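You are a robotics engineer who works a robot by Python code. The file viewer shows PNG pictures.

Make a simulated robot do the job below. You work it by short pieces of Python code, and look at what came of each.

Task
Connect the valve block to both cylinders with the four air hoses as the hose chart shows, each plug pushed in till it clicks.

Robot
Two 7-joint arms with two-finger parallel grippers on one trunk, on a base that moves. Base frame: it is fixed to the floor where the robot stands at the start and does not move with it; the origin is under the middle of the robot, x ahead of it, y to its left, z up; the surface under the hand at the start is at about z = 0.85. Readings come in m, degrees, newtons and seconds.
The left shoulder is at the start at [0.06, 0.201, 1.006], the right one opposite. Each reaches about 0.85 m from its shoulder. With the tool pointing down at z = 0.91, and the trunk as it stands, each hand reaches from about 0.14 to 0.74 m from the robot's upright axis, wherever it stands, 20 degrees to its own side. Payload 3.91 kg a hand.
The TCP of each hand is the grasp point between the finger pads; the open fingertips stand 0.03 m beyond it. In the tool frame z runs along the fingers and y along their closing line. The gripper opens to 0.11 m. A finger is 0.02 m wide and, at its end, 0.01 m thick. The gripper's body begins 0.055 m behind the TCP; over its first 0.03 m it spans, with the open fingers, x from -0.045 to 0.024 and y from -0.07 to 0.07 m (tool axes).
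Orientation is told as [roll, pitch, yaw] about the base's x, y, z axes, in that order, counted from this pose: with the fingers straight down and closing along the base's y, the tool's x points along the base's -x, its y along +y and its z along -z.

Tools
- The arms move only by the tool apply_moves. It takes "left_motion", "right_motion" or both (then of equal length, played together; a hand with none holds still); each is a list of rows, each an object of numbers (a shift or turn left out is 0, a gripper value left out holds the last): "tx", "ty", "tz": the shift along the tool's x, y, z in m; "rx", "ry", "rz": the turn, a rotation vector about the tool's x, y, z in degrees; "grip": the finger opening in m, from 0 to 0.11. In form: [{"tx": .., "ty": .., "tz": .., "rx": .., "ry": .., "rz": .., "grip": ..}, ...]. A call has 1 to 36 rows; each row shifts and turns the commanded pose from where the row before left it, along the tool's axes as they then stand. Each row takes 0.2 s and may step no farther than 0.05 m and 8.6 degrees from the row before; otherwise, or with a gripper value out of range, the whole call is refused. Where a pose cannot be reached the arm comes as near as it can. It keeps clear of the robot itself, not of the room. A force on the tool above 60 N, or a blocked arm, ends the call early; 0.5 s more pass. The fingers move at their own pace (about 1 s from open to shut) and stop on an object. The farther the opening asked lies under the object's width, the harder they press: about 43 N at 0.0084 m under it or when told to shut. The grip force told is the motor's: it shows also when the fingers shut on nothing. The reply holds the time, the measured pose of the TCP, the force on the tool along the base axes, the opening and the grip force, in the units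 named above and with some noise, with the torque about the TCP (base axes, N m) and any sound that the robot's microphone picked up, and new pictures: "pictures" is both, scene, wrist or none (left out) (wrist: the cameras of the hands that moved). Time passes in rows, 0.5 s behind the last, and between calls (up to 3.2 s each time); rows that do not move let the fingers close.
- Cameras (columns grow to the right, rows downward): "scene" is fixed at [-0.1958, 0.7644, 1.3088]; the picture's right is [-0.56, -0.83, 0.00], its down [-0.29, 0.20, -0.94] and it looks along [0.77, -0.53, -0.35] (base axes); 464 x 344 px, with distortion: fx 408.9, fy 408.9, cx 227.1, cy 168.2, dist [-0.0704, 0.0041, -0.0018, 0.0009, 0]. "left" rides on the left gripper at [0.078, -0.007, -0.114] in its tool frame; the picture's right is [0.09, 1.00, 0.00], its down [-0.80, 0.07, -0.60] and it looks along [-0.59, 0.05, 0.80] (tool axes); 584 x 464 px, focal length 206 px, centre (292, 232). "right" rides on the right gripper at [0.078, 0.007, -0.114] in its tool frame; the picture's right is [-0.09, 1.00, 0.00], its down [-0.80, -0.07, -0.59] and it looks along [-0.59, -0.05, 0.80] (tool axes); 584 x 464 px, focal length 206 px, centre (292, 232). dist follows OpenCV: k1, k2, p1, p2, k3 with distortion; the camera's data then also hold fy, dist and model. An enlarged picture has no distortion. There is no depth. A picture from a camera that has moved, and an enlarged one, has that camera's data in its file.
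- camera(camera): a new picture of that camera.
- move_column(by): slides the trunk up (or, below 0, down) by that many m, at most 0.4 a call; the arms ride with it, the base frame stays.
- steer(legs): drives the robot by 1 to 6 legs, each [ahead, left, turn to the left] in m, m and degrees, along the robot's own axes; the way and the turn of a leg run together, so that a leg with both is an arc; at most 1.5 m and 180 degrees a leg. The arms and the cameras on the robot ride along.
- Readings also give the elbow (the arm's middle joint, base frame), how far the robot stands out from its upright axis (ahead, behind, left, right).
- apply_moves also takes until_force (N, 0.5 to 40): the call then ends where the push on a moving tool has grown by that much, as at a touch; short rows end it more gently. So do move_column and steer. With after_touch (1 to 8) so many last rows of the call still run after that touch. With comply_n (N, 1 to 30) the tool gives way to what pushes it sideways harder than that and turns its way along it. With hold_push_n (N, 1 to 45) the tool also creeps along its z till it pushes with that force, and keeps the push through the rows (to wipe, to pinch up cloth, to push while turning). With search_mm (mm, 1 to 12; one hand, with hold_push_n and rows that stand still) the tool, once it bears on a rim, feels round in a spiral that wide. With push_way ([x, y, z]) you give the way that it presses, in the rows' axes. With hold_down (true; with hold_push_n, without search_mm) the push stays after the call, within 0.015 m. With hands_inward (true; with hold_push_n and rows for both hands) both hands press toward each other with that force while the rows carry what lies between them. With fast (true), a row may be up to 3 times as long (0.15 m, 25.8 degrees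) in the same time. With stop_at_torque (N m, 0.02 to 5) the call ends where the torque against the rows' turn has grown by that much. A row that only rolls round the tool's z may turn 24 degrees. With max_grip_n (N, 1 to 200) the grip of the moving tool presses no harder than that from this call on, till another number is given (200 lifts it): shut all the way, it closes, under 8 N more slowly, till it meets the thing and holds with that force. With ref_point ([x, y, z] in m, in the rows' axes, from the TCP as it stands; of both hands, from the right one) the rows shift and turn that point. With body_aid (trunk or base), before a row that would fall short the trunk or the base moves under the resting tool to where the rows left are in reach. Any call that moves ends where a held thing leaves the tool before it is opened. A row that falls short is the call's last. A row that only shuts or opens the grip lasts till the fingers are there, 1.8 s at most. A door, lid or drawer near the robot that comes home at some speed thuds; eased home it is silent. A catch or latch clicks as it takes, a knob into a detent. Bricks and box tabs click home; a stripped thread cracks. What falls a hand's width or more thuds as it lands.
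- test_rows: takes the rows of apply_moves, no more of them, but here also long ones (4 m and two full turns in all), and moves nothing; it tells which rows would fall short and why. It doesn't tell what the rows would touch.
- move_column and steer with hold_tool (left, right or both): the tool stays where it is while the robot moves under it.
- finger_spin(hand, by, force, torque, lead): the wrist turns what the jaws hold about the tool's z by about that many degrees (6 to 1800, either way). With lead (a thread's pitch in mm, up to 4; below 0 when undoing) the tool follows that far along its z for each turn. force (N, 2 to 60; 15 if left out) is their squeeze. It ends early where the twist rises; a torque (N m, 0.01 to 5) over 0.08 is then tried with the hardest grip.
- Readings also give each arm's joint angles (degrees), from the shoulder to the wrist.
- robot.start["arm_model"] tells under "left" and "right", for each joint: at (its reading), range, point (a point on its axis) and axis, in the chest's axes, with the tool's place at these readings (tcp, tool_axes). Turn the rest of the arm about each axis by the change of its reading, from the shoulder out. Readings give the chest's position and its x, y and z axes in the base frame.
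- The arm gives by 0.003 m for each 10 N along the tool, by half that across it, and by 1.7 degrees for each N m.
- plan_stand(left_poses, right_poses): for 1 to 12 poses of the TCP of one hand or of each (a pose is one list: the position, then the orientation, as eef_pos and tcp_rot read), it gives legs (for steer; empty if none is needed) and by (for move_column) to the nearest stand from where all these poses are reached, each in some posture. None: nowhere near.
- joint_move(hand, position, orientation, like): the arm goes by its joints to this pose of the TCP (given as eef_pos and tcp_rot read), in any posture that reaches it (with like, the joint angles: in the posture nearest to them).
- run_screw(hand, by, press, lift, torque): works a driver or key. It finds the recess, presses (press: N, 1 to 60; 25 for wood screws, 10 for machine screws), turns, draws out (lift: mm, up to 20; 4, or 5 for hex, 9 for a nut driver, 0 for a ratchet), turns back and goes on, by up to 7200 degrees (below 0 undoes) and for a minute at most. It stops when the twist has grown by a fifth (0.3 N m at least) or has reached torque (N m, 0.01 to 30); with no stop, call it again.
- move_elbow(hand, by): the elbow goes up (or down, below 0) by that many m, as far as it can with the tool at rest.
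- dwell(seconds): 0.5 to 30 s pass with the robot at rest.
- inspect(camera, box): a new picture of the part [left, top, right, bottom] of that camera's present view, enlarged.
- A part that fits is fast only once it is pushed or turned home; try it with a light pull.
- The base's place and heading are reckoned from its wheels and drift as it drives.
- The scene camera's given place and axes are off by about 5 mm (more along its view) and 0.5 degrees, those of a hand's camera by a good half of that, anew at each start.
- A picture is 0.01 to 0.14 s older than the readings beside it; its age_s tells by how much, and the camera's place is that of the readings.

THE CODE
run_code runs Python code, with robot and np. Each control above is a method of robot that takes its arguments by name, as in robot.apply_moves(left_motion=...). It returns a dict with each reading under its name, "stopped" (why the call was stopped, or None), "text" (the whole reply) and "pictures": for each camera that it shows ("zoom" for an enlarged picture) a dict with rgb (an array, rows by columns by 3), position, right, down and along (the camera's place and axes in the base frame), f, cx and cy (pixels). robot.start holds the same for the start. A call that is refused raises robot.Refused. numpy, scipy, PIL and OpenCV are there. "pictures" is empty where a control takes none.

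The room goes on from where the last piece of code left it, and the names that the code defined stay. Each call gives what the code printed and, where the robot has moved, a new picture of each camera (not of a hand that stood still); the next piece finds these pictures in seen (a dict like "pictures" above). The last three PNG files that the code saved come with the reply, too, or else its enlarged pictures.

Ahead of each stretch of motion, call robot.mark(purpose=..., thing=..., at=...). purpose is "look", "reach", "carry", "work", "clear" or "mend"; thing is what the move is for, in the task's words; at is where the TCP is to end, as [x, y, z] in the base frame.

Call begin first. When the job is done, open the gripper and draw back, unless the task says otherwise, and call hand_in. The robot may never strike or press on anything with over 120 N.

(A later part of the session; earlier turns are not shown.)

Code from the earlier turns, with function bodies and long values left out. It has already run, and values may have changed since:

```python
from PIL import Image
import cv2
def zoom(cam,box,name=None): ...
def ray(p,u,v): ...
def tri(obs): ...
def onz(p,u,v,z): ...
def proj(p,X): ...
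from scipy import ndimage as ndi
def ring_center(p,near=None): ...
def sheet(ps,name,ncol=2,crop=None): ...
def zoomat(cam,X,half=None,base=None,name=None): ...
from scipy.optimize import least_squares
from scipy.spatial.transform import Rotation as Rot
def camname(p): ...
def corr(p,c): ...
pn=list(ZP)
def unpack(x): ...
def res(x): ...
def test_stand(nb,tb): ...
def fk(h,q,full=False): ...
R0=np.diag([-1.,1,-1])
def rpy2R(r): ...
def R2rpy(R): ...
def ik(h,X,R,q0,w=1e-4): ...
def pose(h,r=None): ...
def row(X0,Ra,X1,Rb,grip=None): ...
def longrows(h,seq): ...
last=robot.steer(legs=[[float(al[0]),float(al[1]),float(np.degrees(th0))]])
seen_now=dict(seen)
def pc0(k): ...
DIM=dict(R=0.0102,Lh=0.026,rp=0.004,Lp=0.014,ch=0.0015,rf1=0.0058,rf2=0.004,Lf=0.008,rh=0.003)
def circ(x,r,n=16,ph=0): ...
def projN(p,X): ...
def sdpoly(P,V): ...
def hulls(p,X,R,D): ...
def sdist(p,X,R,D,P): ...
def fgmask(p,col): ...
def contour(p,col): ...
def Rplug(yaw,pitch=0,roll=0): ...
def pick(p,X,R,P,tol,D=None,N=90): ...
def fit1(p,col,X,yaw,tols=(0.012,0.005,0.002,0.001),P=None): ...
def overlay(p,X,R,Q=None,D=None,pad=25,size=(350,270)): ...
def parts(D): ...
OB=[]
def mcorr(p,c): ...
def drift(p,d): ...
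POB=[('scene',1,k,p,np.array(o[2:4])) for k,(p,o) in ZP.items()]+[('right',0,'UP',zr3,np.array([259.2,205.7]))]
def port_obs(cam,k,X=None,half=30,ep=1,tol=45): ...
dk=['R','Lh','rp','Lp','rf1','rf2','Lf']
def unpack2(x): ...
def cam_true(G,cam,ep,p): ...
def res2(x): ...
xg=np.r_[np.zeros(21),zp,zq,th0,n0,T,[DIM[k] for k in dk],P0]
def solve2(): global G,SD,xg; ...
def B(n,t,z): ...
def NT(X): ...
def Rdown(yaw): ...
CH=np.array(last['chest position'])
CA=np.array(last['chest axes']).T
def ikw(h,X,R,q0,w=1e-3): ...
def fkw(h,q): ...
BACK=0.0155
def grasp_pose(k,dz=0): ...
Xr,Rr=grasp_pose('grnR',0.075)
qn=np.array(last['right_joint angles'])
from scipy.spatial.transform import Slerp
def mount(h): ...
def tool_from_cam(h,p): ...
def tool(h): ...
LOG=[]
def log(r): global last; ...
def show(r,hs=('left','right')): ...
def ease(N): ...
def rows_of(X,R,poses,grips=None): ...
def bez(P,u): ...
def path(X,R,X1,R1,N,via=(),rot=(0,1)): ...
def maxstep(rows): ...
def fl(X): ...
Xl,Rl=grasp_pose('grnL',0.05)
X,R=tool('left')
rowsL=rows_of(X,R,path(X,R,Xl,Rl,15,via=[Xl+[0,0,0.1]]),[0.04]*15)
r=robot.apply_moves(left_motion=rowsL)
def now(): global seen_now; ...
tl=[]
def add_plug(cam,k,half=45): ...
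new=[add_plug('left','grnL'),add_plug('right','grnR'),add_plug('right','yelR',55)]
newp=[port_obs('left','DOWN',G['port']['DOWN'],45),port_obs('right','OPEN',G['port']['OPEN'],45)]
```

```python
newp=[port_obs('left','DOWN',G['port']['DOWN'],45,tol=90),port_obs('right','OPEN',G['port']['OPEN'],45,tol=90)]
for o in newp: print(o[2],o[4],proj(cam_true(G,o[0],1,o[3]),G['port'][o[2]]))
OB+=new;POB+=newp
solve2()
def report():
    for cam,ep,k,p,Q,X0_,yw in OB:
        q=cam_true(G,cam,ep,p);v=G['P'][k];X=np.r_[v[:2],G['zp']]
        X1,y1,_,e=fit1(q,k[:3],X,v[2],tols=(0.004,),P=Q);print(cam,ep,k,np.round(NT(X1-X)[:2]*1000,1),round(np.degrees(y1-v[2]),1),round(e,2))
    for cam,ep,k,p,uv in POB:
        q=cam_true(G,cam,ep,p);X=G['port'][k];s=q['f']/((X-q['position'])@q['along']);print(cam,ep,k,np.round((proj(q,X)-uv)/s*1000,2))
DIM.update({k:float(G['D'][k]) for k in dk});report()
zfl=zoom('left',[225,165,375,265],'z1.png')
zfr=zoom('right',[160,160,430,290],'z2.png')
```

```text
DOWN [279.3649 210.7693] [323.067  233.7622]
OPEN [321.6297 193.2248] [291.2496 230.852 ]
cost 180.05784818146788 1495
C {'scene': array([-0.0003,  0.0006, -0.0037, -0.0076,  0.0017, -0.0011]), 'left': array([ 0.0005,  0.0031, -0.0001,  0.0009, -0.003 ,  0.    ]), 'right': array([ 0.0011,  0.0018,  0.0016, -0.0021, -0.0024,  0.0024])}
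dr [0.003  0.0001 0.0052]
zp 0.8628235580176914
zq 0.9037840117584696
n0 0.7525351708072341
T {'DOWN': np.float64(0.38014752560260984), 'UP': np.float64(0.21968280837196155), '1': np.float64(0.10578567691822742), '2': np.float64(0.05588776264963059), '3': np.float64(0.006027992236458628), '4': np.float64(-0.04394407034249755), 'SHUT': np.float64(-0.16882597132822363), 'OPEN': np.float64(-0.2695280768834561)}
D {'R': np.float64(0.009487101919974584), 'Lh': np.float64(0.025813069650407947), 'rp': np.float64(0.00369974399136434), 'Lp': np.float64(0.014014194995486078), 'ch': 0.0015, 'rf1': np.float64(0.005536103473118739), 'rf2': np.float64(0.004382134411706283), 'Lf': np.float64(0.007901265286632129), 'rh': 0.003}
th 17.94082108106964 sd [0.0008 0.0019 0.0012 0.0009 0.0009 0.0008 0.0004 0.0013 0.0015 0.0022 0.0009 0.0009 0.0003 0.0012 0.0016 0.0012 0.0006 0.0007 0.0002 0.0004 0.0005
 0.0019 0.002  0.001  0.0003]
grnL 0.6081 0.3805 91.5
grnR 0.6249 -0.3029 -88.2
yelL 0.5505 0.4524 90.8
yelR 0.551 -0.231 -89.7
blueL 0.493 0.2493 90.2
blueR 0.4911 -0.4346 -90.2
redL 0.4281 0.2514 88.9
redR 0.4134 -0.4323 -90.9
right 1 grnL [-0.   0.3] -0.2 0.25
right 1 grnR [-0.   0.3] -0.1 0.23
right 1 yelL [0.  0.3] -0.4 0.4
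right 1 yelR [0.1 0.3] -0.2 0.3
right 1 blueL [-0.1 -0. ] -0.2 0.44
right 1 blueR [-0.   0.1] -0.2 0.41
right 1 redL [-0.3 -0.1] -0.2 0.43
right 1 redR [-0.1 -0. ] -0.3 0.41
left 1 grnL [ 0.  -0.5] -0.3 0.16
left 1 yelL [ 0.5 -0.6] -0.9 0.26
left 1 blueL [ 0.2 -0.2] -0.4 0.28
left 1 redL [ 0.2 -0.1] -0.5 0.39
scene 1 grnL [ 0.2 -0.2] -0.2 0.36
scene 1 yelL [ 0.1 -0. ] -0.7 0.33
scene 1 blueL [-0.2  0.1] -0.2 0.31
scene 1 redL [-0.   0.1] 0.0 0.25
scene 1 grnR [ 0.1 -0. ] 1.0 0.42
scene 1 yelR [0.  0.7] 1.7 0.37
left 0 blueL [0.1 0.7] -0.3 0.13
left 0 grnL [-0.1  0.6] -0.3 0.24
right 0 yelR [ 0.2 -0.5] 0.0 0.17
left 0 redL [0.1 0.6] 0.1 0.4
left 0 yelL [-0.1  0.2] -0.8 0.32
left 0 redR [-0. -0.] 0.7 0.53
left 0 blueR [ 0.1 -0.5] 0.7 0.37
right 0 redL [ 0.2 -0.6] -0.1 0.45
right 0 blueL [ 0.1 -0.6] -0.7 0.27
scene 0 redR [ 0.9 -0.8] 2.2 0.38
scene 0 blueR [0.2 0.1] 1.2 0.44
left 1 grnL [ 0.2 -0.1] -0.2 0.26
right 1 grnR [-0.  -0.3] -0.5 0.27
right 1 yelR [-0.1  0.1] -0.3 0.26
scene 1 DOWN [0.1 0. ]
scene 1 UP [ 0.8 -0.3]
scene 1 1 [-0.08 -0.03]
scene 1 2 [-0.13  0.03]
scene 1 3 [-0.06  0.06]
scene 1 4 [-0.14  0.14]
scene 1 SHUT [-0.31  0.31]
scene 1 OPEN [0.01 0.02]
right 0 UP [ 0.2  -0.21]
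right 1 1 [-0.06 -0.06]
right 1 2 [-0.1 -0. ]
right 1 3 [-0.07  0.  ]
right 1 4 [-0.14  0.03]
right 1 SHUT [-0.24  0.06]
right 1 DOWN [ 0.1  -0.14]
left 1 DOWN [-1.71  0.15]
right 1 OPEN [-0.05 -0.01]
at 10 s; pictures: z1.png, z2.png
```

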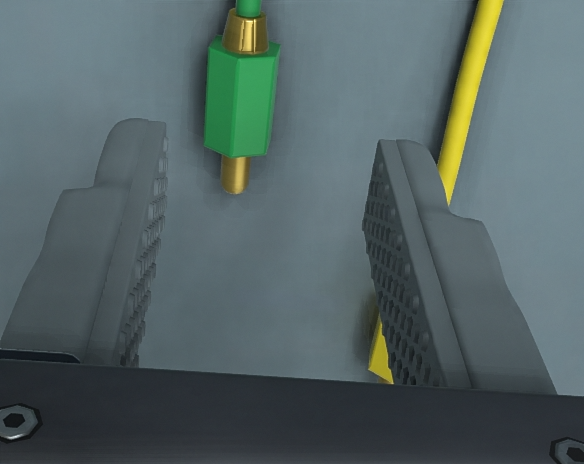

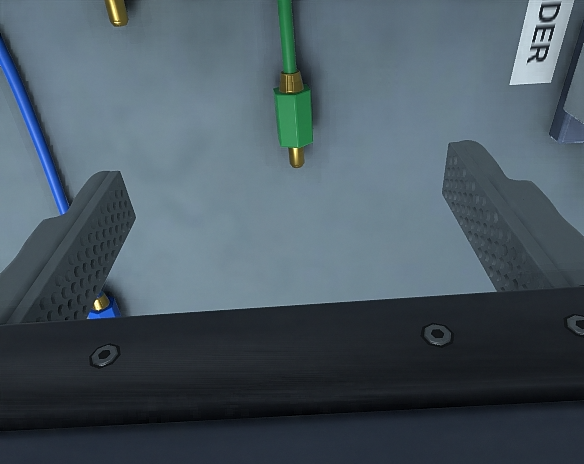

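```python
DEV={'DOWN':0,'UP':0,'1':1,'2':1,'3':1,'4':1,'SHUT':2,'OPEN':2}
_unpack2=unpack2
def unpack2(x):
    G=_unpack2(x);e=x[64:]
    G['dn']=dict(zip(pn,e[:8]));
    for k in pn:G['port'][k]=G['port'][k]+G['nv']*G['dn'][k]
    return G
_res2=res2
def res2(x):
    e=x[64:];Tt=x[25:33]
    return np.r_[_res2(x),e[2:6]/0.0001,(e[0]-e[1])/0.001,(e[6]-e[7])/0.001,e/0.02,(Tt[2:5]-Tt[3:6]-0.05)/0.0001]
xg=np.r_[xg,np.zeros(8)]
solve2();print(G['dn'])
for cam,ep,k,p,uv in POB:
    q=cam_true(G,cam,ep,p);X=G['port'][k];s=q['f']/((X-q['position'])@q['along']);print(cam,ep,k,np.round((proj(q,X)-uv)/s*1000,2))
def intool(h,p):
    X,R=tool_from_cam(h,p);q=cam_true(G,h,1,p);q=dict(q)
    q['position']=R.T@(q['position']-X)
    for k in('right','down','along'):q[k]=R.T@q[k]
    return q
for h,p,prs,w in(('left',zfl,[((166,122),(381,139))],0.0396),('right',zfr,[((120,171),(449,143)),((136,218),(442,190))],0.1098)):
    q=intool(h,p)
    for a_,b_ in prs:
        for z in (0.028,0.03,0.032):
            A=onz(q,*a_,z);Bb=onz(q,*b_,z);print(h,z,A,Bb,(A+Bb)/2,Bb[1]-A[1],w)
```

```text
cost 174.75064802326 1512
C {'scene': array([-0.0006,  0.0004, -0.004 , -0.0085,  0.002 , -0.0015]), 'left': array([ 0.0002,  0.0027,  0.0004,  0.0005, -0.0027,  0.0007]), 'right': array([ 0.0008,  0.0013,  0.0023, -0.002 , -0.0022,  0.0031])}
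dr [ 0.0029 -0.      0.0053]
zp 0.8619885991918755
zq 0.9027493016353845
n0 0.7526620066606154
T {'DOWN': np.float64(0.3803323502257523), 'UP': np.float64(0.21995751797300403), '1': np.float64(0.10584742555974204), '2': np.float64(0.05586682802796428), '3': np.float64(0.005892350894372326), '4': np.float64(-0.044097102918234064), 'SHUT': np.float64(-0.16887005265234242), 'OPEN': np.float64(-0.26953589458287314)}
D {'R': np.float64(0.009493482489201226), 'Lh': np.float64(0.025812973116595753), 'rp': np.float64(0.0037086807895217256), 'Lp': np.float64(0.014030248267503084), 'ch': 0.0015, 'rf1': np.float64(0.005519378147504401), 'rf2': np.float64(0.004378372099676128), 'Lf': np.float64(0.007921309211311218), 'rh': 0.003}
th 17.93176587515118 sd [0.0008 0.002  0.0011 0.0009 0.0009 0.0008 0.0004 0.0014 0.0016 0.0022 0.0009 0.0009 0.0003 0.0012 0.0016 0.0013 0.0006 0.0007 0.0002 0.0004 0.0006
 0.002  0.002  0.0024 0.0003]
grnL 0.6083 0.3806 91.3
grnR 0.6247 -0.3028 -88.3
yelL 0.5508 0.4526 90.1
yelR 0.5508 -0.2309 -89.6
blueL 0.4931 0.2493 89.8
blueR 0.4909 -0.4344 -89.9
redL 0.4282 0.2515 88.8
redR 0.4133 -0.4321 -90.7
{'DOWN': np.float64(0.00018750919875553778), 'UP': np.float64(0.0008181358880722287), '1': np.float64(7.152889820129349e-06), '2': np.float64(-2.6551938375616743e-06), '3': np.float64(4.186727720523089e-06), '4': np.float64(-8.7128642625096e-06), 'SHUT': np.float64(-0.00025628891904602144), 'OPEN': np.float64(-8.808711088275094e-05)}
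scene 1 DOWN [0.09 0.1 ]
scene 1 UP [ 0.18 -0.35]
scene 1 1 [-0.07  0.03]
scene 1 2 [-0.07  0.06]
scene 1 3 [0.04 0.05]
scene 1 4 [-0.05  0.12]
scene 1 SHUT [-0.14  0.33]
scene 1 OPEN [-0.01 -0.01]
right 0 UP [0.23 0.06]
right 1 1 [ 0.06 -0.11]
right 1 2 [-0.03 -0.03]
right 1 3 [-0.08  0.02]
right 1 4 [-0.14  0.07]
right 1 SHUT [-0.15 -0.02]
right 1 DOWN [ 0.03 -0.21]
left 1 DOWN [-1.67  0.12]
right 1 OPEN [-0.02 -0.01]
left 0.028 [ 0.0099 -0.0192  0.028 ] [0.0099 0.0223 0.028 ] [0.0099 0.0015 0.028 ] 0.04147249971172974 0.0396
left 0.03 [ 0.009  -0.0194  0.03  ] [0.009  0.0227 0.03  ] [0.009  0.0017 0.03  ] 0.04205146714603765 0.0396
left 0.032 [ 0.0081 -0.0196  0.032 ] [0.0081 0.0231 0.032 ] [0.0081 0.0018 0.032 ] 0.04263043458034556 0.0396
right 0.028 [ 0.0091 -0.0567  0.028 ] [0.0092 0.0564 0.028 ] [ 0.0092 -0.0001  0.028 ] 0.11307862535981292 0.1098
right 0.03 [ 0.0082 -0.0576  0.03  ] [0.0083 0.0571 0.03  ] [ 0.0082 -0.0002  0.03  ] 0.1146831477734955 0.1098
right 0.032 [ 0.0073 -0.0585  0.032 ] [0.0074 0.0578 0.032 ] [ 0.0073 -0.0003  0.032 ] 0.11628767018717813 0.1098
right 0.028 [-0.0104 -0.0568  0.028 ] [-0.0088  0.0562  0.028 ] [-0.0096 -0.0003  0.028 ] 0.11293336940835266 0.1098
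right 0.03 [-0.0117 -0.0577  0.03  ] [-0.01    0.0569  0.03  ] [-0.0108 -0.0004  0.03  ] 0.11453583072137102 0.1098
right 0.032 [-0.0129 -0.0586  0.032 ] [-0.0111  0.0576  0.032 ] [-0.012  -0.0005  0.032 ] 0.11613829203438941 0.1098
at 10 s; pictures: none, as the robot has not moved
```

```python
DIM.update({k:float(G['D'][k]) for k in dk})
YOFF={'left':0.0016,'right':-0.0002}
def grasp_from(h,X,yaw,dz=0):
    R=Rdown(yaw);return X-Rplug(yaw)[:,0]*BACK+[0,0,0.0237+dz]-R[:,1]*YOFF[h],R
def meas_plug(h,k,X=None,yaw=None,half=45,tols=(0.008,0.004,0.002,0.001)):
    if X is None:
        v=G['P'][k];X=np.r_[v[:2],G['zp']];yaw=v[2]
    p=zoomat(h,X-Rplug(yaw)[:,0]*0.01,half);q=cam_true(G,h,1,p)
    X1,yw,Q,e=fit1(q,k[:3],X,yaw,tols=tols)
    print(h,k,NT(X1),'shift',np.round(NT(X1-X)*1000,1),round(np.degrees(yw-G['th']),1),round(e,2),len(Q))
    tl.append(overlay(q,X1,Rplug(yw),Q));return X1,yw
tl=[]
M={'left':meas_plug('left','grnL'),'right':meas_plug('right','grnR')}
def descend_grip(M,N=7):
    mo={}
    for h,(X,yw) in M.items():
        Xg,Rg=grasp_from(h,X,yw);X0_,R0_=tool(h)
        via=Xg+[0,0,0.6*(X0_[2]-Xg[2])]
        mo[h+'_motion']=rows_of(X0_,R0_,path(X0_,R0_,Xg,Rg,N,via=[via],rot=(0,0.7)),[0.04]*N)+[{'grip':0.04},{'grip':0.0}]
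        print(h,NT(Xg),maxstep(mo[h+'_motion']))
    return mo,Xg
mo,Xg=descend_grip(M,8)
robot.mark(purpose='reach',thing='green hose, both plugs',at=fl(Xg))
r=robot.apply_moves(**mo);log(r);show(r)
```

```text
left grnL [0.6083 0.3806 0.862 ] shift [ 0.1 -0.   0. ] 91.2 0.28 90
right grnR [ 0.6246 -0.3031  0.862 ] shift [-0.1 -0.3  0. ] -88.7 0.28 90
left [0.6103 0.3651 0.8857] (np.float64(0.008681937234427159), np.float64(0.0514382917048398))
right [ 0.6245 -0.2876  0.8857] (np.float64(0.012451084568728161), np.float64(0.08280212078053802))
t 12.4 stopped None
left ntz [0.6108 0.3649 0.8856] rpy [-0.18 -0.26 91.33] F [-0.1 -0.4  0.6] M [-0.02 -0.03  0.01] open 0.0175 43.5 [6.0, 27.0, -11.0, 97.3, -18.7, 51.8, 86.4]
right ntz [ 0.6251 -0.2859  0.8845] rpy [  0.04  -0.01 -88.38] F [-0.7  0.8  0.3] M [ 0.01  0.04 -0.01] open 0.0177 42.7 [18.0, 28.5, 10.8, 97.0, -30.9, 55.6, 97.9]
  > left joints allow a turn about the tool's z of: [280.0, -150.0]
  > right joints allow a turn about the tool's z of: [140.0, -290.0]
at 12 s; pictures: scene, right, left, 120_zoom.png, 121_zoom.png
```

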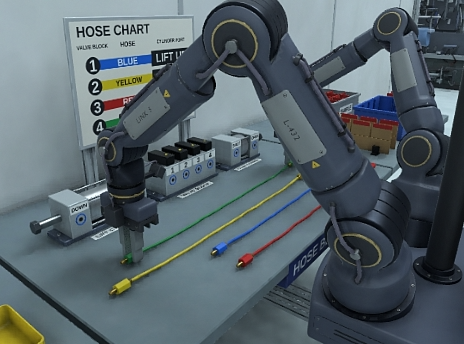

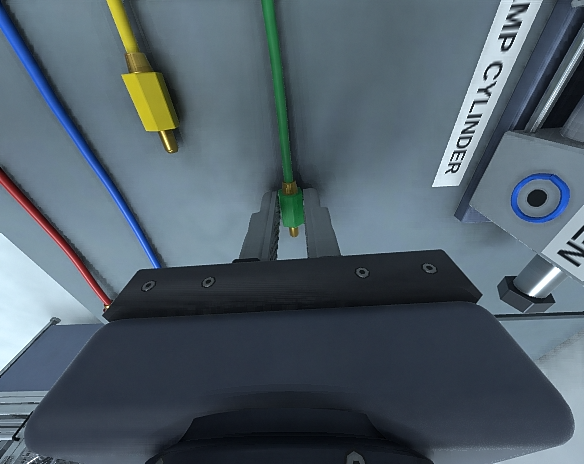

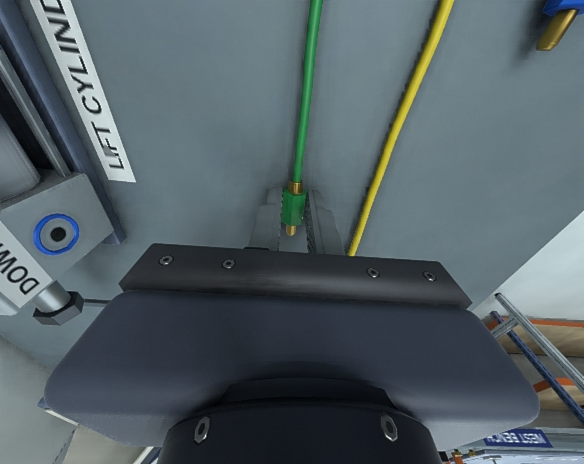

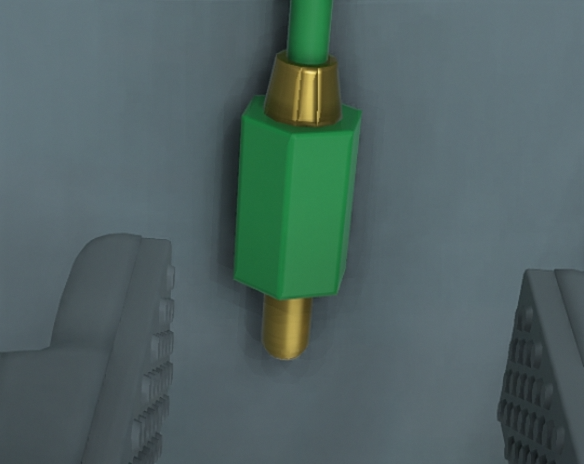

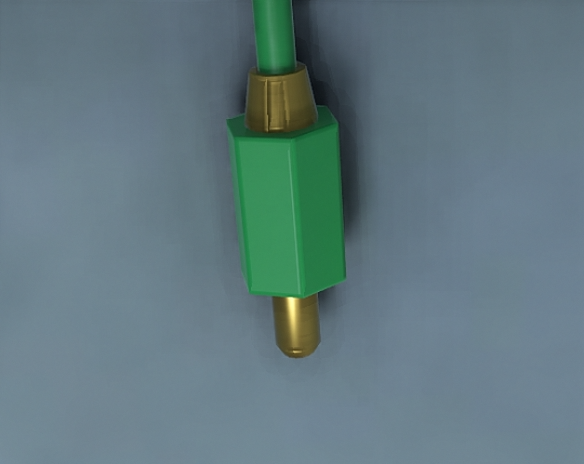

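```python
RPT=R0.T  # plug axes in tool axes, nominal
def inhand(h,col,X0=None,half=42,zsd=0.002,ang=3.,ret=False):
    p=zoom(h,[292-half,212-half*.795,292+half,212+half*.795]);q=intool(h,p)
    P=contour(p,col)
    X0=np.array([-BACK,YOFF[h],0.0237]) if X0 is None else np.array(X0)
    v=np.r_[X0,0,0,0]
    mk=lambda w:(w[:3],RPT@Rplug(*w[3:]))
    for tol in(0.004,0.002,0.001,0.0007):
        Q,s=pick(q,*mk(v),P,tol,N=160)
        f=lambda w:np.r_[sdist(q,*mk(w),DIM,Q)/s/0.0005,(w[2]-X0[2])/zsd,w[3:]/np.radians(ang)]
        so=least_squares(f,v,loss='soft_l1',f_scale=0.5,x_scale=[.001]*3+[.03]*3);v=so.x
    X,R=mk(v);tip=X+R[:,0]*DIM['Lp']
    print(h,'face',np.round(X*1000,1),'tip',np.round(tip*1000,1),'ypr',np.round(np.degrees(v[3:]),1),'rms',round(np.sqrt(np.mean(so.fun**2))*.5,2))
    tl.append(overlay(q,X,R,Q,size=(380,460)))
    return X,R
now();tl=[];IH={}
for h in('left','right'):
    Xt,Rt=tool(h);z=Xt[2]-G['zp'];print(z)
    inhand(h,'grn',[-BACK,YOFF[h],z],zsd=0.01)
    IH[h]=inhand(h,'grn',[-BACK,YOFF[h],z],zsd=0.0001)
sheet(tl,'z1.png',4)
for o in(port_obs('left','DOWN',G['port']['DOWN'],45,tol=90),port_obs('right','OPEN',G['port']['OPEN'],45,tol=90)):
    cam,ep,k,p,uv=o
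    q=cam_true(G,cam,ep,p);X=G['port'][k];s=q['f']/((X-q['position'])@q['along']);print(cam,ep,k,np.round((proj(q,X)-uv)/s*1000,2));POB.append(o)
```

```text
0.02364865982093234
left face [-16.5   1.2  25.8] tip [-30.5   1.   25.4] ypr [-0.6 -1.3  6.7] rms 0.14
left face [-15.3   1.1  23.9] tip [-29.3   1.   23.8] ypr [-0.5 -0.4  6.7] rms 0.22
0.02252647592525825
right face [-15.7  -0.1  24. ] tip [-29.7  -0.   23.8] ypr [ 0.2 -0.8 -8.3] rms 0.2
right face [-14.8   0.   22.6] tip [-28.9   0.1  22.7] ypr [ 0.1  0.6 -6.8] rms 0.2
left 1 DOWN [-1.76  0.69]
right 1 OPEN [-0.91  2.14]
at 12 s; pictures: z1.png
```

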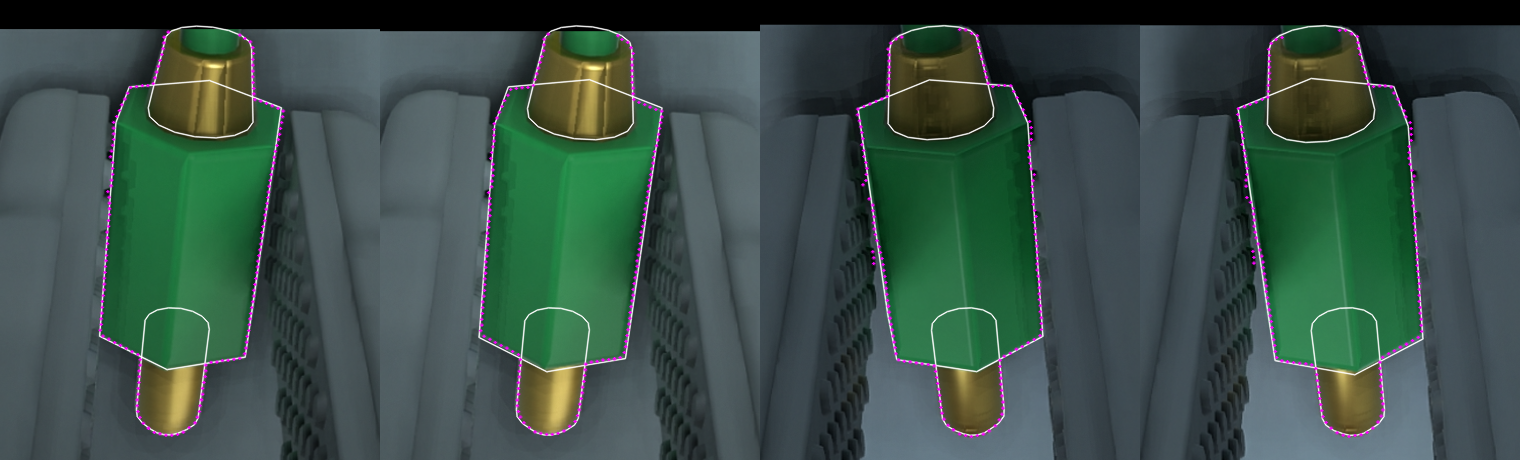

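```python
from scipy.interpolate import PchipInterpolator,CubicSpline
def tip_of(h):
    X,R=IH[h];return X+R[:,0]*DIM['Lp']
def preinsert(h,k,gap=0.010):
    R=Rdown(G['th']);return G['port'][k]-G['nv']*gap-R@tip_of(h),R
def yaw_of(R): return R2rpy(Rplug(-G['th'])@R)[2]
def spline_rows(h,wps,N,grips=None,start=None):
    X,R=start or tool(h)
    rp=R2rpy(Rplug(-G['th'])@R)
    U=[0]+[w[0] for w in wps];V=[np.r_[NT(X),rp[2]]]+[np.array(w[1:5],float) for w in wps]
    f=PchipInterpolator(U,np.array(V));ps=[]
    for u in ease(N):
        v=f(u);k=max(0,1-u*3)
        ps.append((B(*v[:3]),Rplug(G['th'])@rpy2R([rp[0]*k,rp[1]*k,v[3]])))
    return rows_of(X,R,ps,grips),ps
eL=NT(preinsert('left','4')[0]);eR=NT(preinsert('right','OPEN')[0]);print(eL,eR)
N=28
rl,pl=spline_rows('left',[(0.18,0.608,0.335,0.99,78),(0.40,0.585,0.12,1.09,40),(0.62,0.575,-0.075,1.10,5),(0.86,0.672,-0.052,0.96,0),(1,*eL,0)],N)
rr,pr=spline_rows('right',[(0.18,0.62,-0.287,0.99,-76),(0.40,0.59,-0.30,1.09,-40),(0.62,0.575,-0.305,1.10,-5),(0.86,0.672,-0.278,0.96,0),(1,*eR,0)],N)
def back(h,X,R): return X+R@(IH[h][0]-IH[h][1][:,0]*(DIM['Lh']+DIM['Lf']))
print(np.round([np.linalg.norm(back('left',*a_)-back('right',*b_)) for a_,b_ in zip(pl,pr)],3),np.linalg.norm(back('left',*tool('left'))-back('right',*tool('right'))))
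print(maxstep(rl),maxstep(rr),robot.test_rows(left_motion=rl,right_motion=rr)['text'])
```

```text
[ 0.7133 -0.0451  0.9265] [ 0.7137 -0.2696  0.9254]
[0.613 0.612 0.609 0.604 0.598 0.59  0.577 0.552 0.514 0.471 0.427 0.388 0.345 0.299 0.259 0.234 0.228 0.229 0.229 0.229 0.228 0.228 0.227 0.227
 0.227 0.226 0.226 0.226] 0.6137007293499867
(np.float64(0.05429628874425316), np.float64(8.835696289372093)) (np.float64(0.038390088783617604), np.float64(8.841110927708982)) every row is in reach
at 12 s; pictures: scene
```

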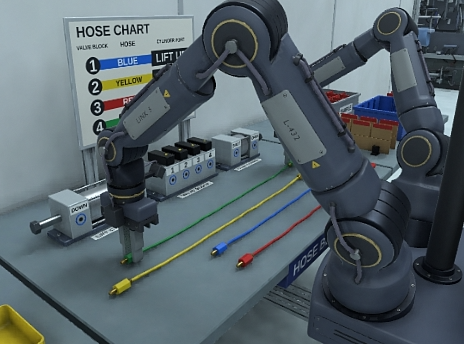

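```python
N=32
rl,pl=spline_rows('left',[(0.17,0.608,0.31,0.985,75),(0.40,0.585,0.11,1.09,38),(0.62,0.575,-0.075,1.10,5),(0.86,0.672,-0.052,0.96,0),(1,*eL,0)],N)
rr,pr=spline_rows('right',[(0.17,0.62,-0.28,0.985,-73),(0.40,0.59,-0.295,1.09,-38),(0.62,0.575,-0.305,1.10,-5),(0.86,0.672,-0.278,0.96,0),(1,*eR,0)],N)
print(np.round([np.linalg.norm(back('left',*a_)-back('right',*b_)) for a_,b_ in zip(pl,pr)],3));print(maxstep(rl),maxstep(rr))
robot.mark(purpose='carry',thing='green hose to valve port 4 and CLAMP OPEN',at=fl(pl[-1][0]))
r=robot.apply_moves(left_motion=rl,right_motion=rr);log(r);show(r)
```

```text
[0.61  0.606 0.599 0.59  0.58  0.568 0.554 0.537 0.515 0.487 0.457 0.426 0.395 0.366 0.331 0.294 0.261 0.238 0.228 0.229 0.229 0.229 0.229 0.228
 0.228 0.227 0.227 0.227 0.226 0.226 0.226 0.226]
(np.float64(0.04349207041453443), np.float64(7.265468547473199)) (np.float64(0.03389946268165208), np.float64(7.27417553246484))
t 19.8 stopped None
left ntz [ 0.7131 -0.0439  0.9286] rpy [-0.2   0.28  0.34] F [ 0.1 -0.1 -0.2] M [ 0.03 -0.02  0.02] open 0.0175 43.1 [-24.1, 62.4, 15.4, 53.5, -30.8, 78.7, 42.5]
right ntz [ 0.7141 -0.2699  0.9275] rpy [ 0.05 -0.01 -0.28] F [ 0.5  0.  -0.4] M [-0.01 -0.01  0.04] open 0.0177 42.9 [18.0, 39.5, 22.3, 73.6, -35.9, 72.3, 12.3]
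  > left joints allow a turn about the tool's z of: [220.0, -150.0]
  > right joints allow a turn about the tool's z of: [210.0, -200.0]
at 20 s; pictures: scene, right, left
```

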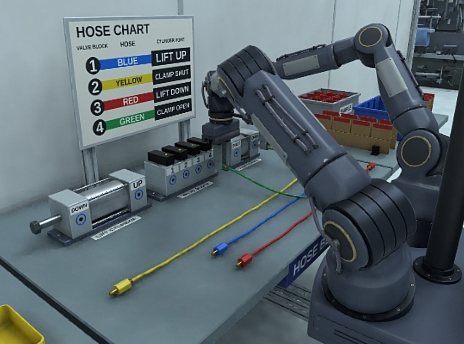

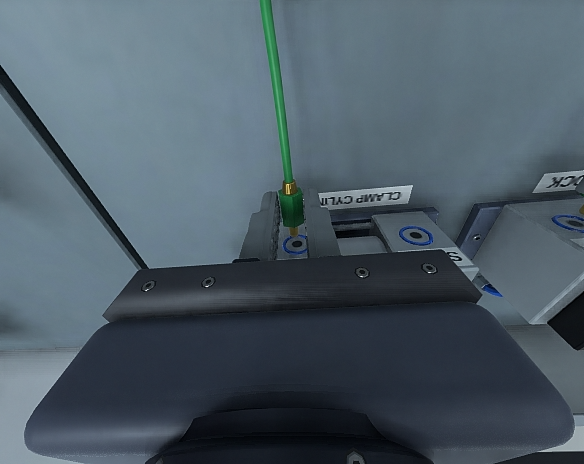

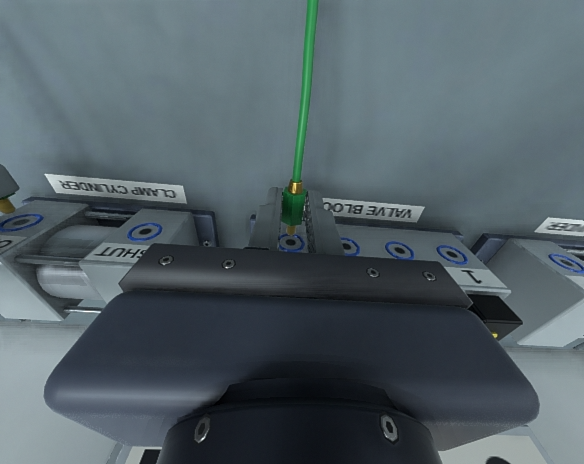

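```python
now();tl=[]
for h in('left','right'): IH[h]=inhand(h,'grn',IH[h][0],zsd=0.002)
pa=zoom('left',[262,205,322,260]);pb=zoom('right',[264,205,324,260])
pc=zoom('left',[0,175,70,240]);pd=zoom('right',[524,180,584,240])
sheet([pa,pb,pc,pd],'z1.png',2)
ps_=zoomat('scene',G['port']['4'],38,name='z2.png')
```

```text
left face [-16.9   1.3  26.6] tip [-30.9   1.3  26.3] ypr [-0.2 -1.2  6.4] rms 0.16
right face [-16.5  -0.2  25.1] tip [-30.5  -0.2  24.7] ypr [-0.2 -1.6 -6.4] rms 0.16
at 20 s; pictures: z1.png, z2.png
```

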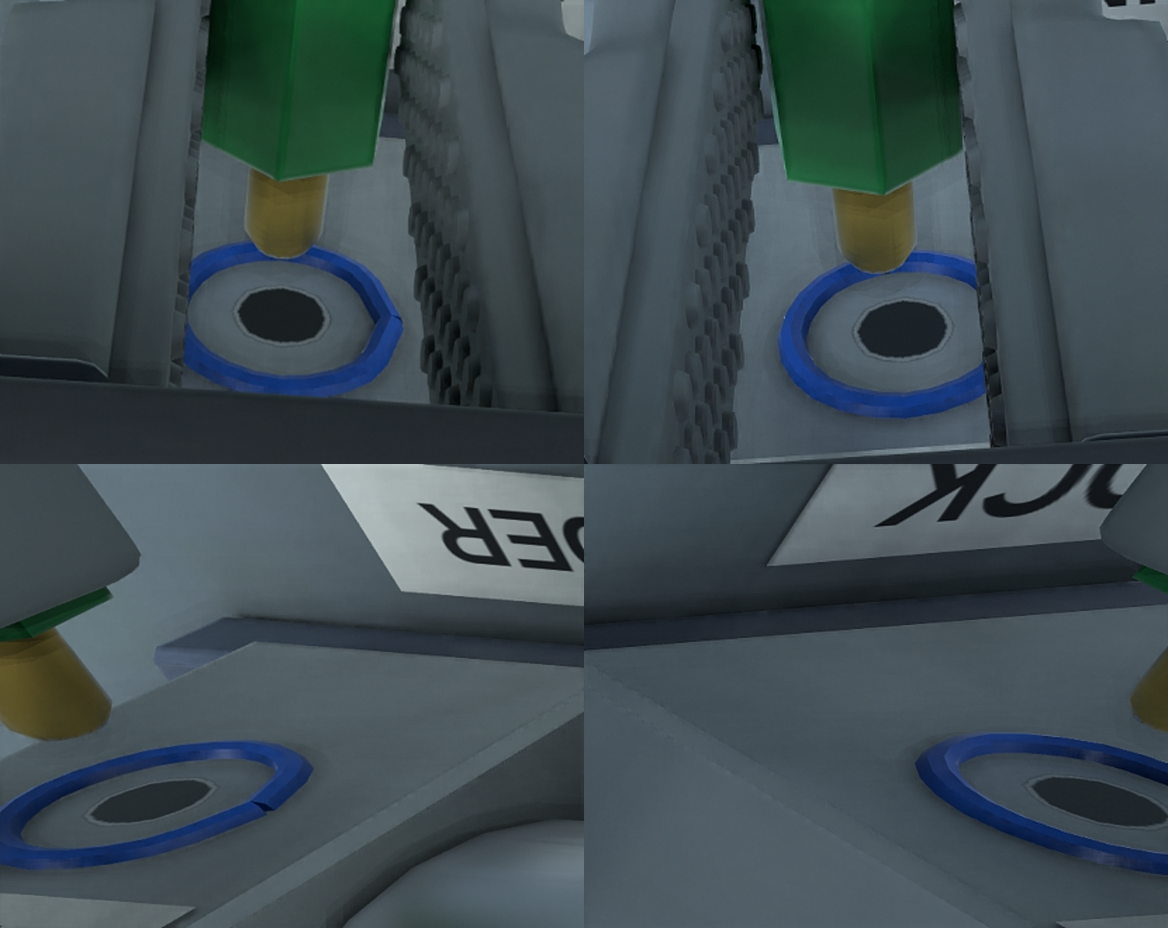

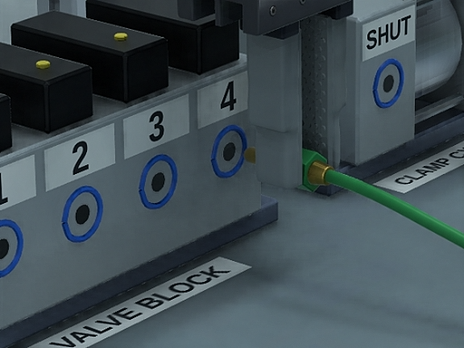

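```python
def hole_center(p,uv,rad):
    im=cv2.GaussianBlur(p['rgb'].astype(np.float32),(0,0),1.0);g=im.mean(2)
    yy,xx=np.mgrid[:g.shape[0],:g.shape[1]]
    near=np.hypot(xx-uv[0],yy-uv[1])<rad*0.9
    if not near.any():return None
    gs=cv2.GaussianBlur(g,(0,0),rad/5);i=np.argmin(np.where(near,gs,1e9));cy,cx=np.unravel_index(i,g.shape)
    reg=np.hypot(xx-cx,yy-cy)<rad*1.7
    lo=gs[cy,cx];hi=np.percentile(g[reg],75)
    lab,_=ndi.label(g<(lo+hi)/2);m=lab==lab[cy,cx]
    m=cv2.morphologyEx(m.astype(np.uint8),cv2.MORPH_OPEN,np.ones((5,5),np.uint8))>0
    if m.sum()<20 or m.sum()>np.pi*rad**2*2:return None
    y,x=ndi.center_of_mass(m);return np.array([x,y]),m
def see_ports(cam,ks,half=30):
    out=[]
    for k in ks:
        X=G['port'][k];q0=cam_true(G,cam,1,seen_now[cam]);u,v=proj(q0,X);H,W=q0['rgb'].shape[:2]
        u=min(max(u,half),W-half);hh=half*H/W
        p=zoom(cam,[float(u-half),float(v-hh),float(u+half),float(v+hh)]);q=cam_true(G,cam,1,p)
        s=q['f']/((X-q['position'])@q['along']);o=hole_center(p,proj(q,X),0.0048*s)
        im=p['rgb'].copy()
        if o is None: print('no hole',k);tl.append(im[::2,::2]);continue
        cs,_=cv2.findContours(o[1].astype(np.uint8),cv2.RETR_EXTERNAL,cv2.CHAIN_APPROX_NONE);cv2.drawContours(im,cs,-1,(255,0,255),2);tl.append(im[::2,::2])
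        out.append((k,q,o[0],s,o[1].sum()/s**2*1e6))
    return out
def locate(h,ks,rot=0.15,tsd=0.0015):
    O=see_ports(h,ks)
    def f(w):
        r=[(proj(corr(q,w),G['port'][k])-uv)/s/(0.00015 if DEV[k]==DEV[ks[0]] else 0.0005) for k,q,uv,s,_ in O]
        return np.r_[np.concatenate(r),w[:3]/tsd,w[3:]/np.radians(rot)]
    so=least_squares(f,np.zeros(6),x_scale=0.001);w=so.x
    sd=np.sqrt(np.diag(np.linalg.inv(so.jac.T@so.jac)))
    print(h,'cam shift',np.round(NT(w[:3])*1000,2),np.round(np.degrees(w[3:]),2),'sd',np.round(sd[:3]*1000,2),'res',np.round(so.fun[:-6],1),[round(o[4]) for o in O])
    X,R=tool(h);c_=cam_true(G,h,1,seen_now[h])['position'];Rw=Rot.from_rotvec(w[3:]).as_matrix()
    return c_+w[:3]+Rw@(X-c_),Rw@R
tl=[]
TL={}
for h,ks in(('left',['4','2','1','SHUT']),('right',['OPEN','SHUT'])):
    X,R=locate(h,ks);TL[h]=(X,R)
    print(NT(X),'tip-port mm',np.round(NT(X+R@tip_of(h)-G['port'][ks[0]])*1000,1))
sheet(tl,'z1.png',3)
q=cam_true(G,'scene',1,ps_)
print([np.round(np.array(o[2:4]),1) for o in ring_center(ps_)],[np.round(proj(q,G['port'][k]),1) for k in('2','3','4','SHUT')])
X,R=TL['left'];Image.fromarray(overlay(q,X+R@IH['left'][0],R@IH['left'][1],size=(800,500))).save('z2.png')
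```

```text
left cam shift [-1.09 -2.6   1.13] [0.02 0.01 0.04] sd [0.44 0.36 0.38] res [-0.6  0.1 -0.1  0.1  0.4 -0.1  0.5 -0.2] [39, 38, 38, 41]
[ 0.712  -0.0464  0.9297] tip-port mm [-9.9 -0.9  0.5]
right cam shift [-2.   -0.73  0.6 ] [-0.07  0.02  0.08] sd [0.48 0.45 0.44] res [-0.2  0.3  0.2 -0.4] [40, 42]
[ 0.712  -0.2706  0.9281] tip-port mm [-10.1  -1.4   0.6]
[] [array([ 81.9, 214.2]), array([157.6, 181.8]), array([228.5, 151.5]), array([387.7,  83.5])]
at 20 s; pictures: z1.png, z2.png
```

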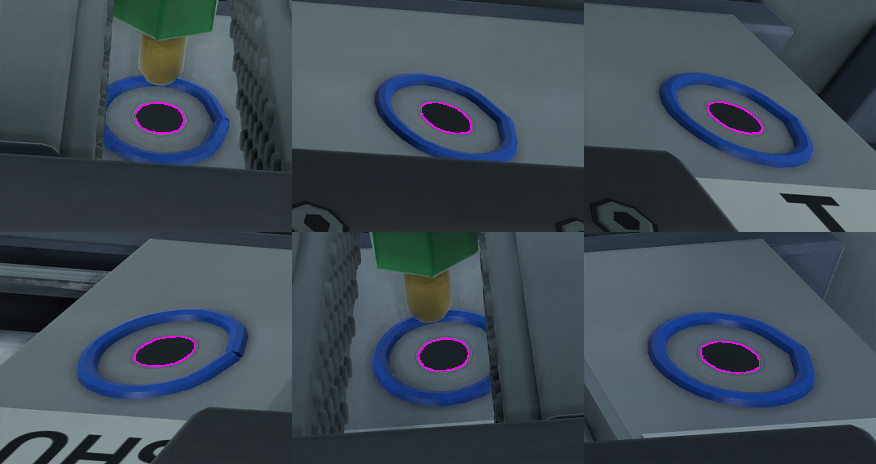

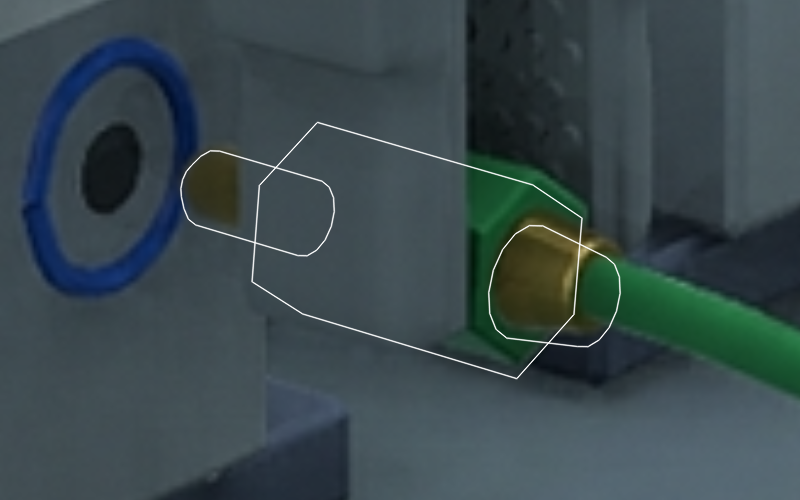

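```python
def push_rows(h,k,over=0.004,step=0.002):
    X,R=TL[h];e=G['port'][k]-(X+R@tip_of(h));gap=e@G['nv'];lat=e-gap*G['nv']
    tr=lambda d:dict(zip(('tx','ty','tz'),map(float,R.T@d)))
    rows=[tr(lat*0.6+G['nv']*gap*0.3),tr(lat*0.4+G['nv']*gap*0.35)]
    rem=gap*0.35+DIM['Lp']+over;N=int(np.ceil(rem/step))
    return rows+[tr(G['nv']*rem/N)]*N
rows=push_rows('left','4')
robot.mark(purpose='work',thing='green hose plug into valve port 4',at=fl(tool('left')[0]+G['nv']*0.024))
r=robot.apply_moves(left_motion=rows,until_force=25);log(r);show(r,['left'])
now();pa=zoom('left',[262,185,322,250]);ps_=zoomat('scene',G['port']['4'],30);sheet([pa,ps_],'z1.png')
```

```text
t 23.0 stopped None
left ntz [ 0.7365 -0.044   0.9275] rpy [0.04 0.92 0.29] F [-12.    0.7   0.1] M [0.02 0.28 0.02] open 0.0175 43.0 [-24.0, 67.3, 15.0, 43.3, -30.5, 83.4, 38.5]
  > left joints allow a turn about the tool's z of: [220.0, -140.0]
  > heard: snap
at 23 s; pictures: scene, left, z1.png
```

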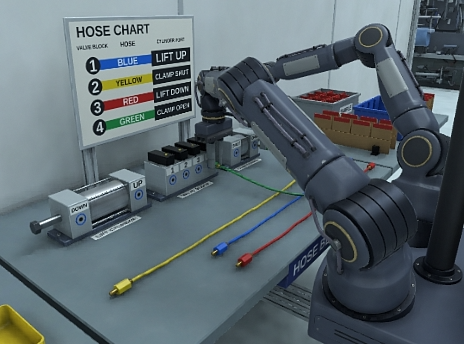

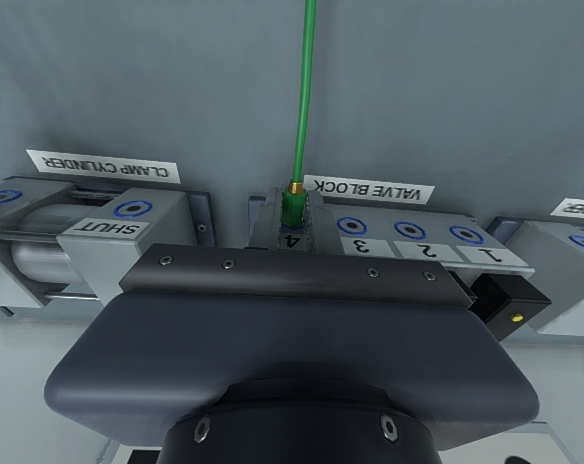

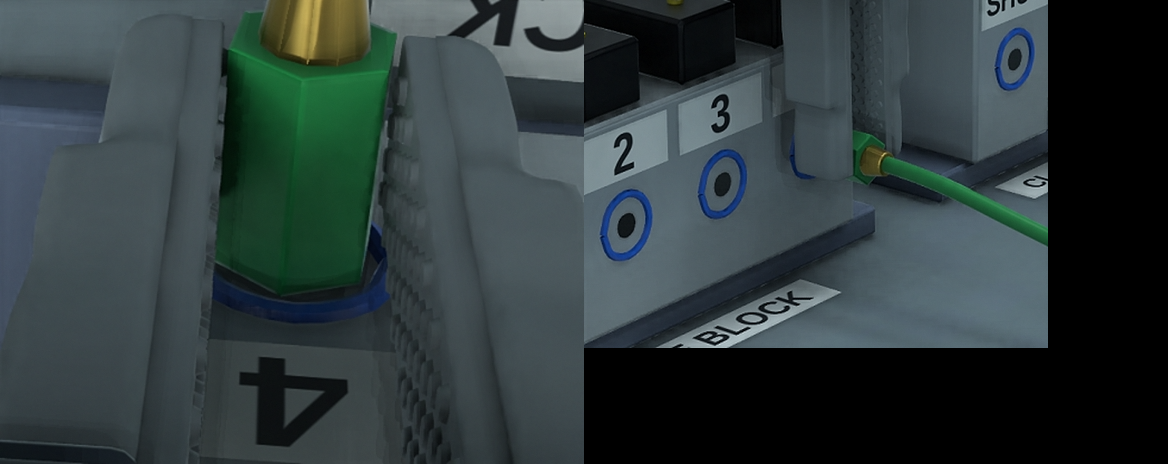

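```python
def pull(h,d=0.0065):
    r=robot.apply_moves(**{h+'_motion':[{'tx':d/3}]*3+[{}]*2});log(r);show(r,[h]);return r
robot.mark(purpose='work',thing='green hose plug in valve port 4, light pull',at=fl(tool('left')[0]))
r=pull('left')
rows=push_rows('right','OPEN')
robot.mark(purpose='work',thing='green hose plug into CLAMP OPEN',at=fl(tool('right')[0]+G['nv']*0.024))
r=robot.apply_moves(right_motion=rows,until_force=25);log(r);show(r)
```

```text
t 24.0 stopped None
left ntz [ 0.7363 -0.0428  0.9267] rpy [-0.07 -0.17  0.38] F [ 7.2 -1.8 -4.4] M [-0.05 -0.08 -0.05] open 0.0175 43.4 [-24.0, 65.7, 14.8, 46.4, -30.9, 81.0, 39.5]
  > left joints allow a turn about the tool's z of: [220.0, -140.0]
t 27.0 stopped None
left ntz [ 0.7362 -0.0436  0.9269] rpy [-0.4  -0.31  0.32] F [ 8.5 -2.2 -5.4] M [-0.03 -0.09 -0.06] open 0.0175 43.0 [-24.0, 65.9, 14.8, 46.1, -30.9, 80.9, 39.4]
right ntz [ 0.7387 -0.2689  0.9275] rpy [-0.09  0.8  -0.11] F [-12.8   1.5   4.2] M [0.02 0.23 0.02] open 0.0177 42.9 [15.9, 44.2, 21.6, 65.5, -36.2, 76.3, 10.7]
  > right joints allow a turn about the tool's z of: [210.0, -190.0]
  > heard: snap
at 27 s; pictures: scene, right
```

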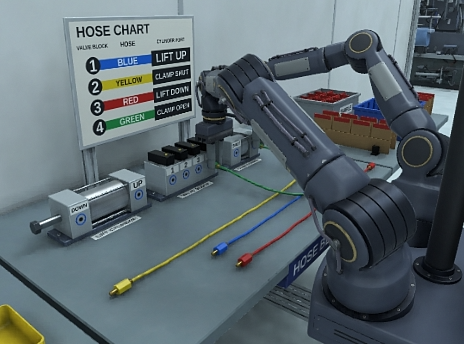

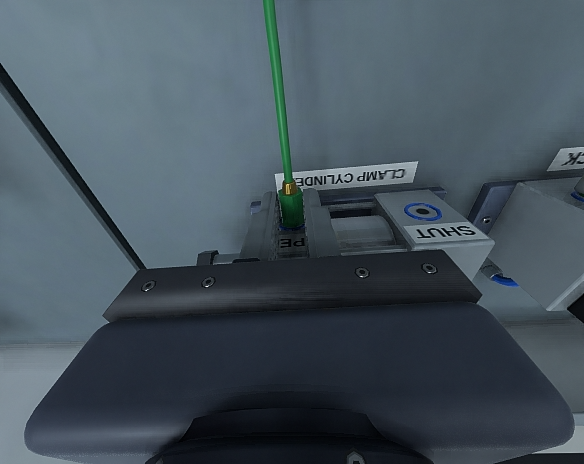

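```python
robot.mark(purpose='work',thing='green hose plug in CLAMP OPEN, light pull',at=fl(tool('right')[0]))
r=pull('right')
now();p=zoom('scene',[220,130,390,250],'z1.png')
q=cam_true(G,'scene',1,p)
for k in('yelR','blueR','redR'):print(k,proj(q,np.r_[G['P'][k][:2],G['zp']]))
```

```text
t 28.1 stopped None
right ntz [ 0.7372 -0.2685  0.9258] rpy [-0.19 -0.31 -0.18] F [ 3.6  0.4 -0.6] M [ 0.02 -0.09  0.04] open 0.0177 42.9 [16.2, 43.1, 21.6, 67.3, -36.3, 74.5, 11.2]
  > right joints allow a turn about the tool's z of: [210.0, -190.0]
yelR [225.4734 130.0028]
blueR [350.6959  91.6036]
redR [414.5623 106.1858]
at 28 s; pictures: scene, z1.png
```

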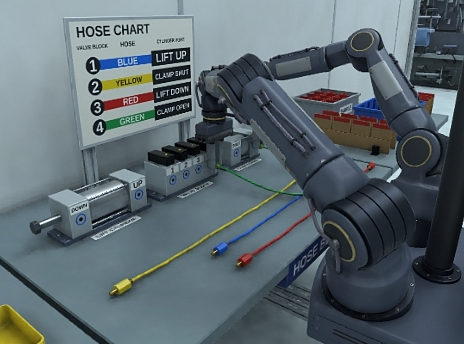

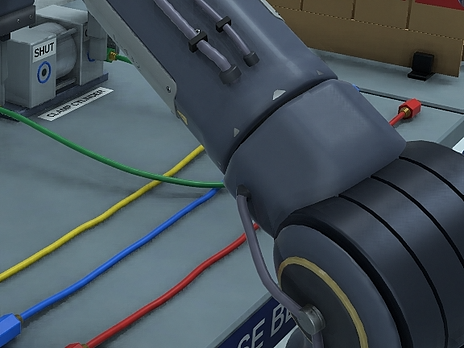

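```python
r=robot.apply_moves(right_motion=[{'tx':0.0016},{},{}]);log(r);show(r,['right'])
now();pa=zoom('left',[262,185,322,250]);pb=zoom('right',[262,185,322,250]);sheet([pa,pb],'z1.png')
```

```text
t 28.8 stopped None
right ntz [ 0.7371 -0.2683  0.9264] rpy [-0.1  -0.69 -0.03] F [ 8.5  0.6 -0.6] M [ 0.   -0.16  0.  ] open 0.0177 42.5 [16.3, 42.8, 21.6, 67.8, -36.3, 73.9, 11.3]
  > right joints allow a turn about the tool's z of: [210.0, -190.0]
at 29 s; pictures: scene, z1.png
```

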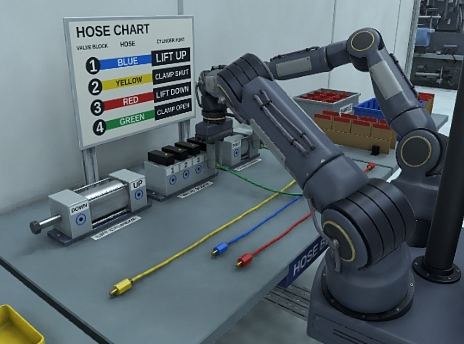

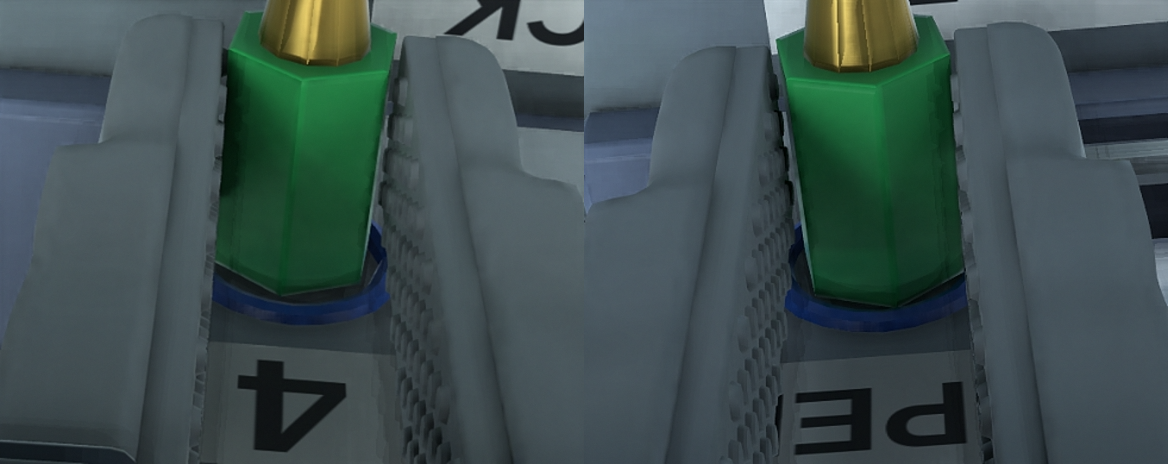

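```python
def hover(h,k,dz=0.05,X=None,yaw=None):
    if X is None:
        v=G['P'][k];X=np.r_[v[:2],G['zp']];yaw=v[2]
    Xg,Rg=grasp_from(h,X,yaw,dz);return (*NT(Xg),yaw_of(Rg))
def cmd_start(h,back=0.0025):
    X,R=tool(h);return X-G['nv']*back,Rdown(G['th']+np.radians(yaw_of(R)))
hl=hover('left','yelL');hr=hover('right','yelR');print(hl,hr)
N=22
sl=cmd_start('left');sr=cmd_start('right');a_=NT(sl[0]);b_=NT(sr[0])
rl,pl=spline_rows('left',[(0.15,a_[0]-0.008,a_[1],a_[2]+0.045,0),(0.3,0.68,0.03,1.0,12),(0.8,0.56,0.39,0.985,80),(1,*hl)],N,[0.034]*3+[0.038]*(N-3),start=sl)
rr,pr=spline_rows('right',[(0.15,b_[0]-0.008,b_[1],b_[2]+0.045,0),(0.3,0.69,-0.265,0.995,-12),(0.8,0.565,-0.22,0.975,-80),(1,*hr)],N,[0.034]*3+[0.038]*(N-3),start=sr)
rl=[{'grip':0.034}]+rl;rr=[{'grip':0.034}]+rr
print(maxstep(rl),maxstep(rr),robot.test_rows(left_motion=rl,right_motion=rr)['text'])
robot.mark(purpose='clear',thing='green hose',at=fl(pl[3][0]))
if max(maxstep(rl)[0],maxstep(rr)[0])<0.05 and max(maxstep(rl)[1],maxstep(rr)[1])<8.6:
    r=robot.apply_moves(left_motion=rl[:1],right_motion=rr[:1])
    robot.mark(purpose='reach',thing='yellow hose, both plugs',at=fl(pl[-1][0]))
    r=robot.apply_moves(left_motion=rl[1:],right_motion=rr[1:]);log(r);show(r)
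```

```text
(np.float64(0.5524410701276707), np.float64(0.43707335763546806), np.float64(0.9356885991918755), np.float64(90.1031022823014)) (np.float64(0.5509131504415321), np.float64(-0.21538430480860138), np.float64(0.9356885991918755), np.float64(-89.63235688335651))
(np.float64(0.051472742695452815), np.float64(9.239315370501023)) (np.float64(0.01813688960126411), np.float64(9.280385888737467)) every row is in reach
at 29 s; pictures: scene
```

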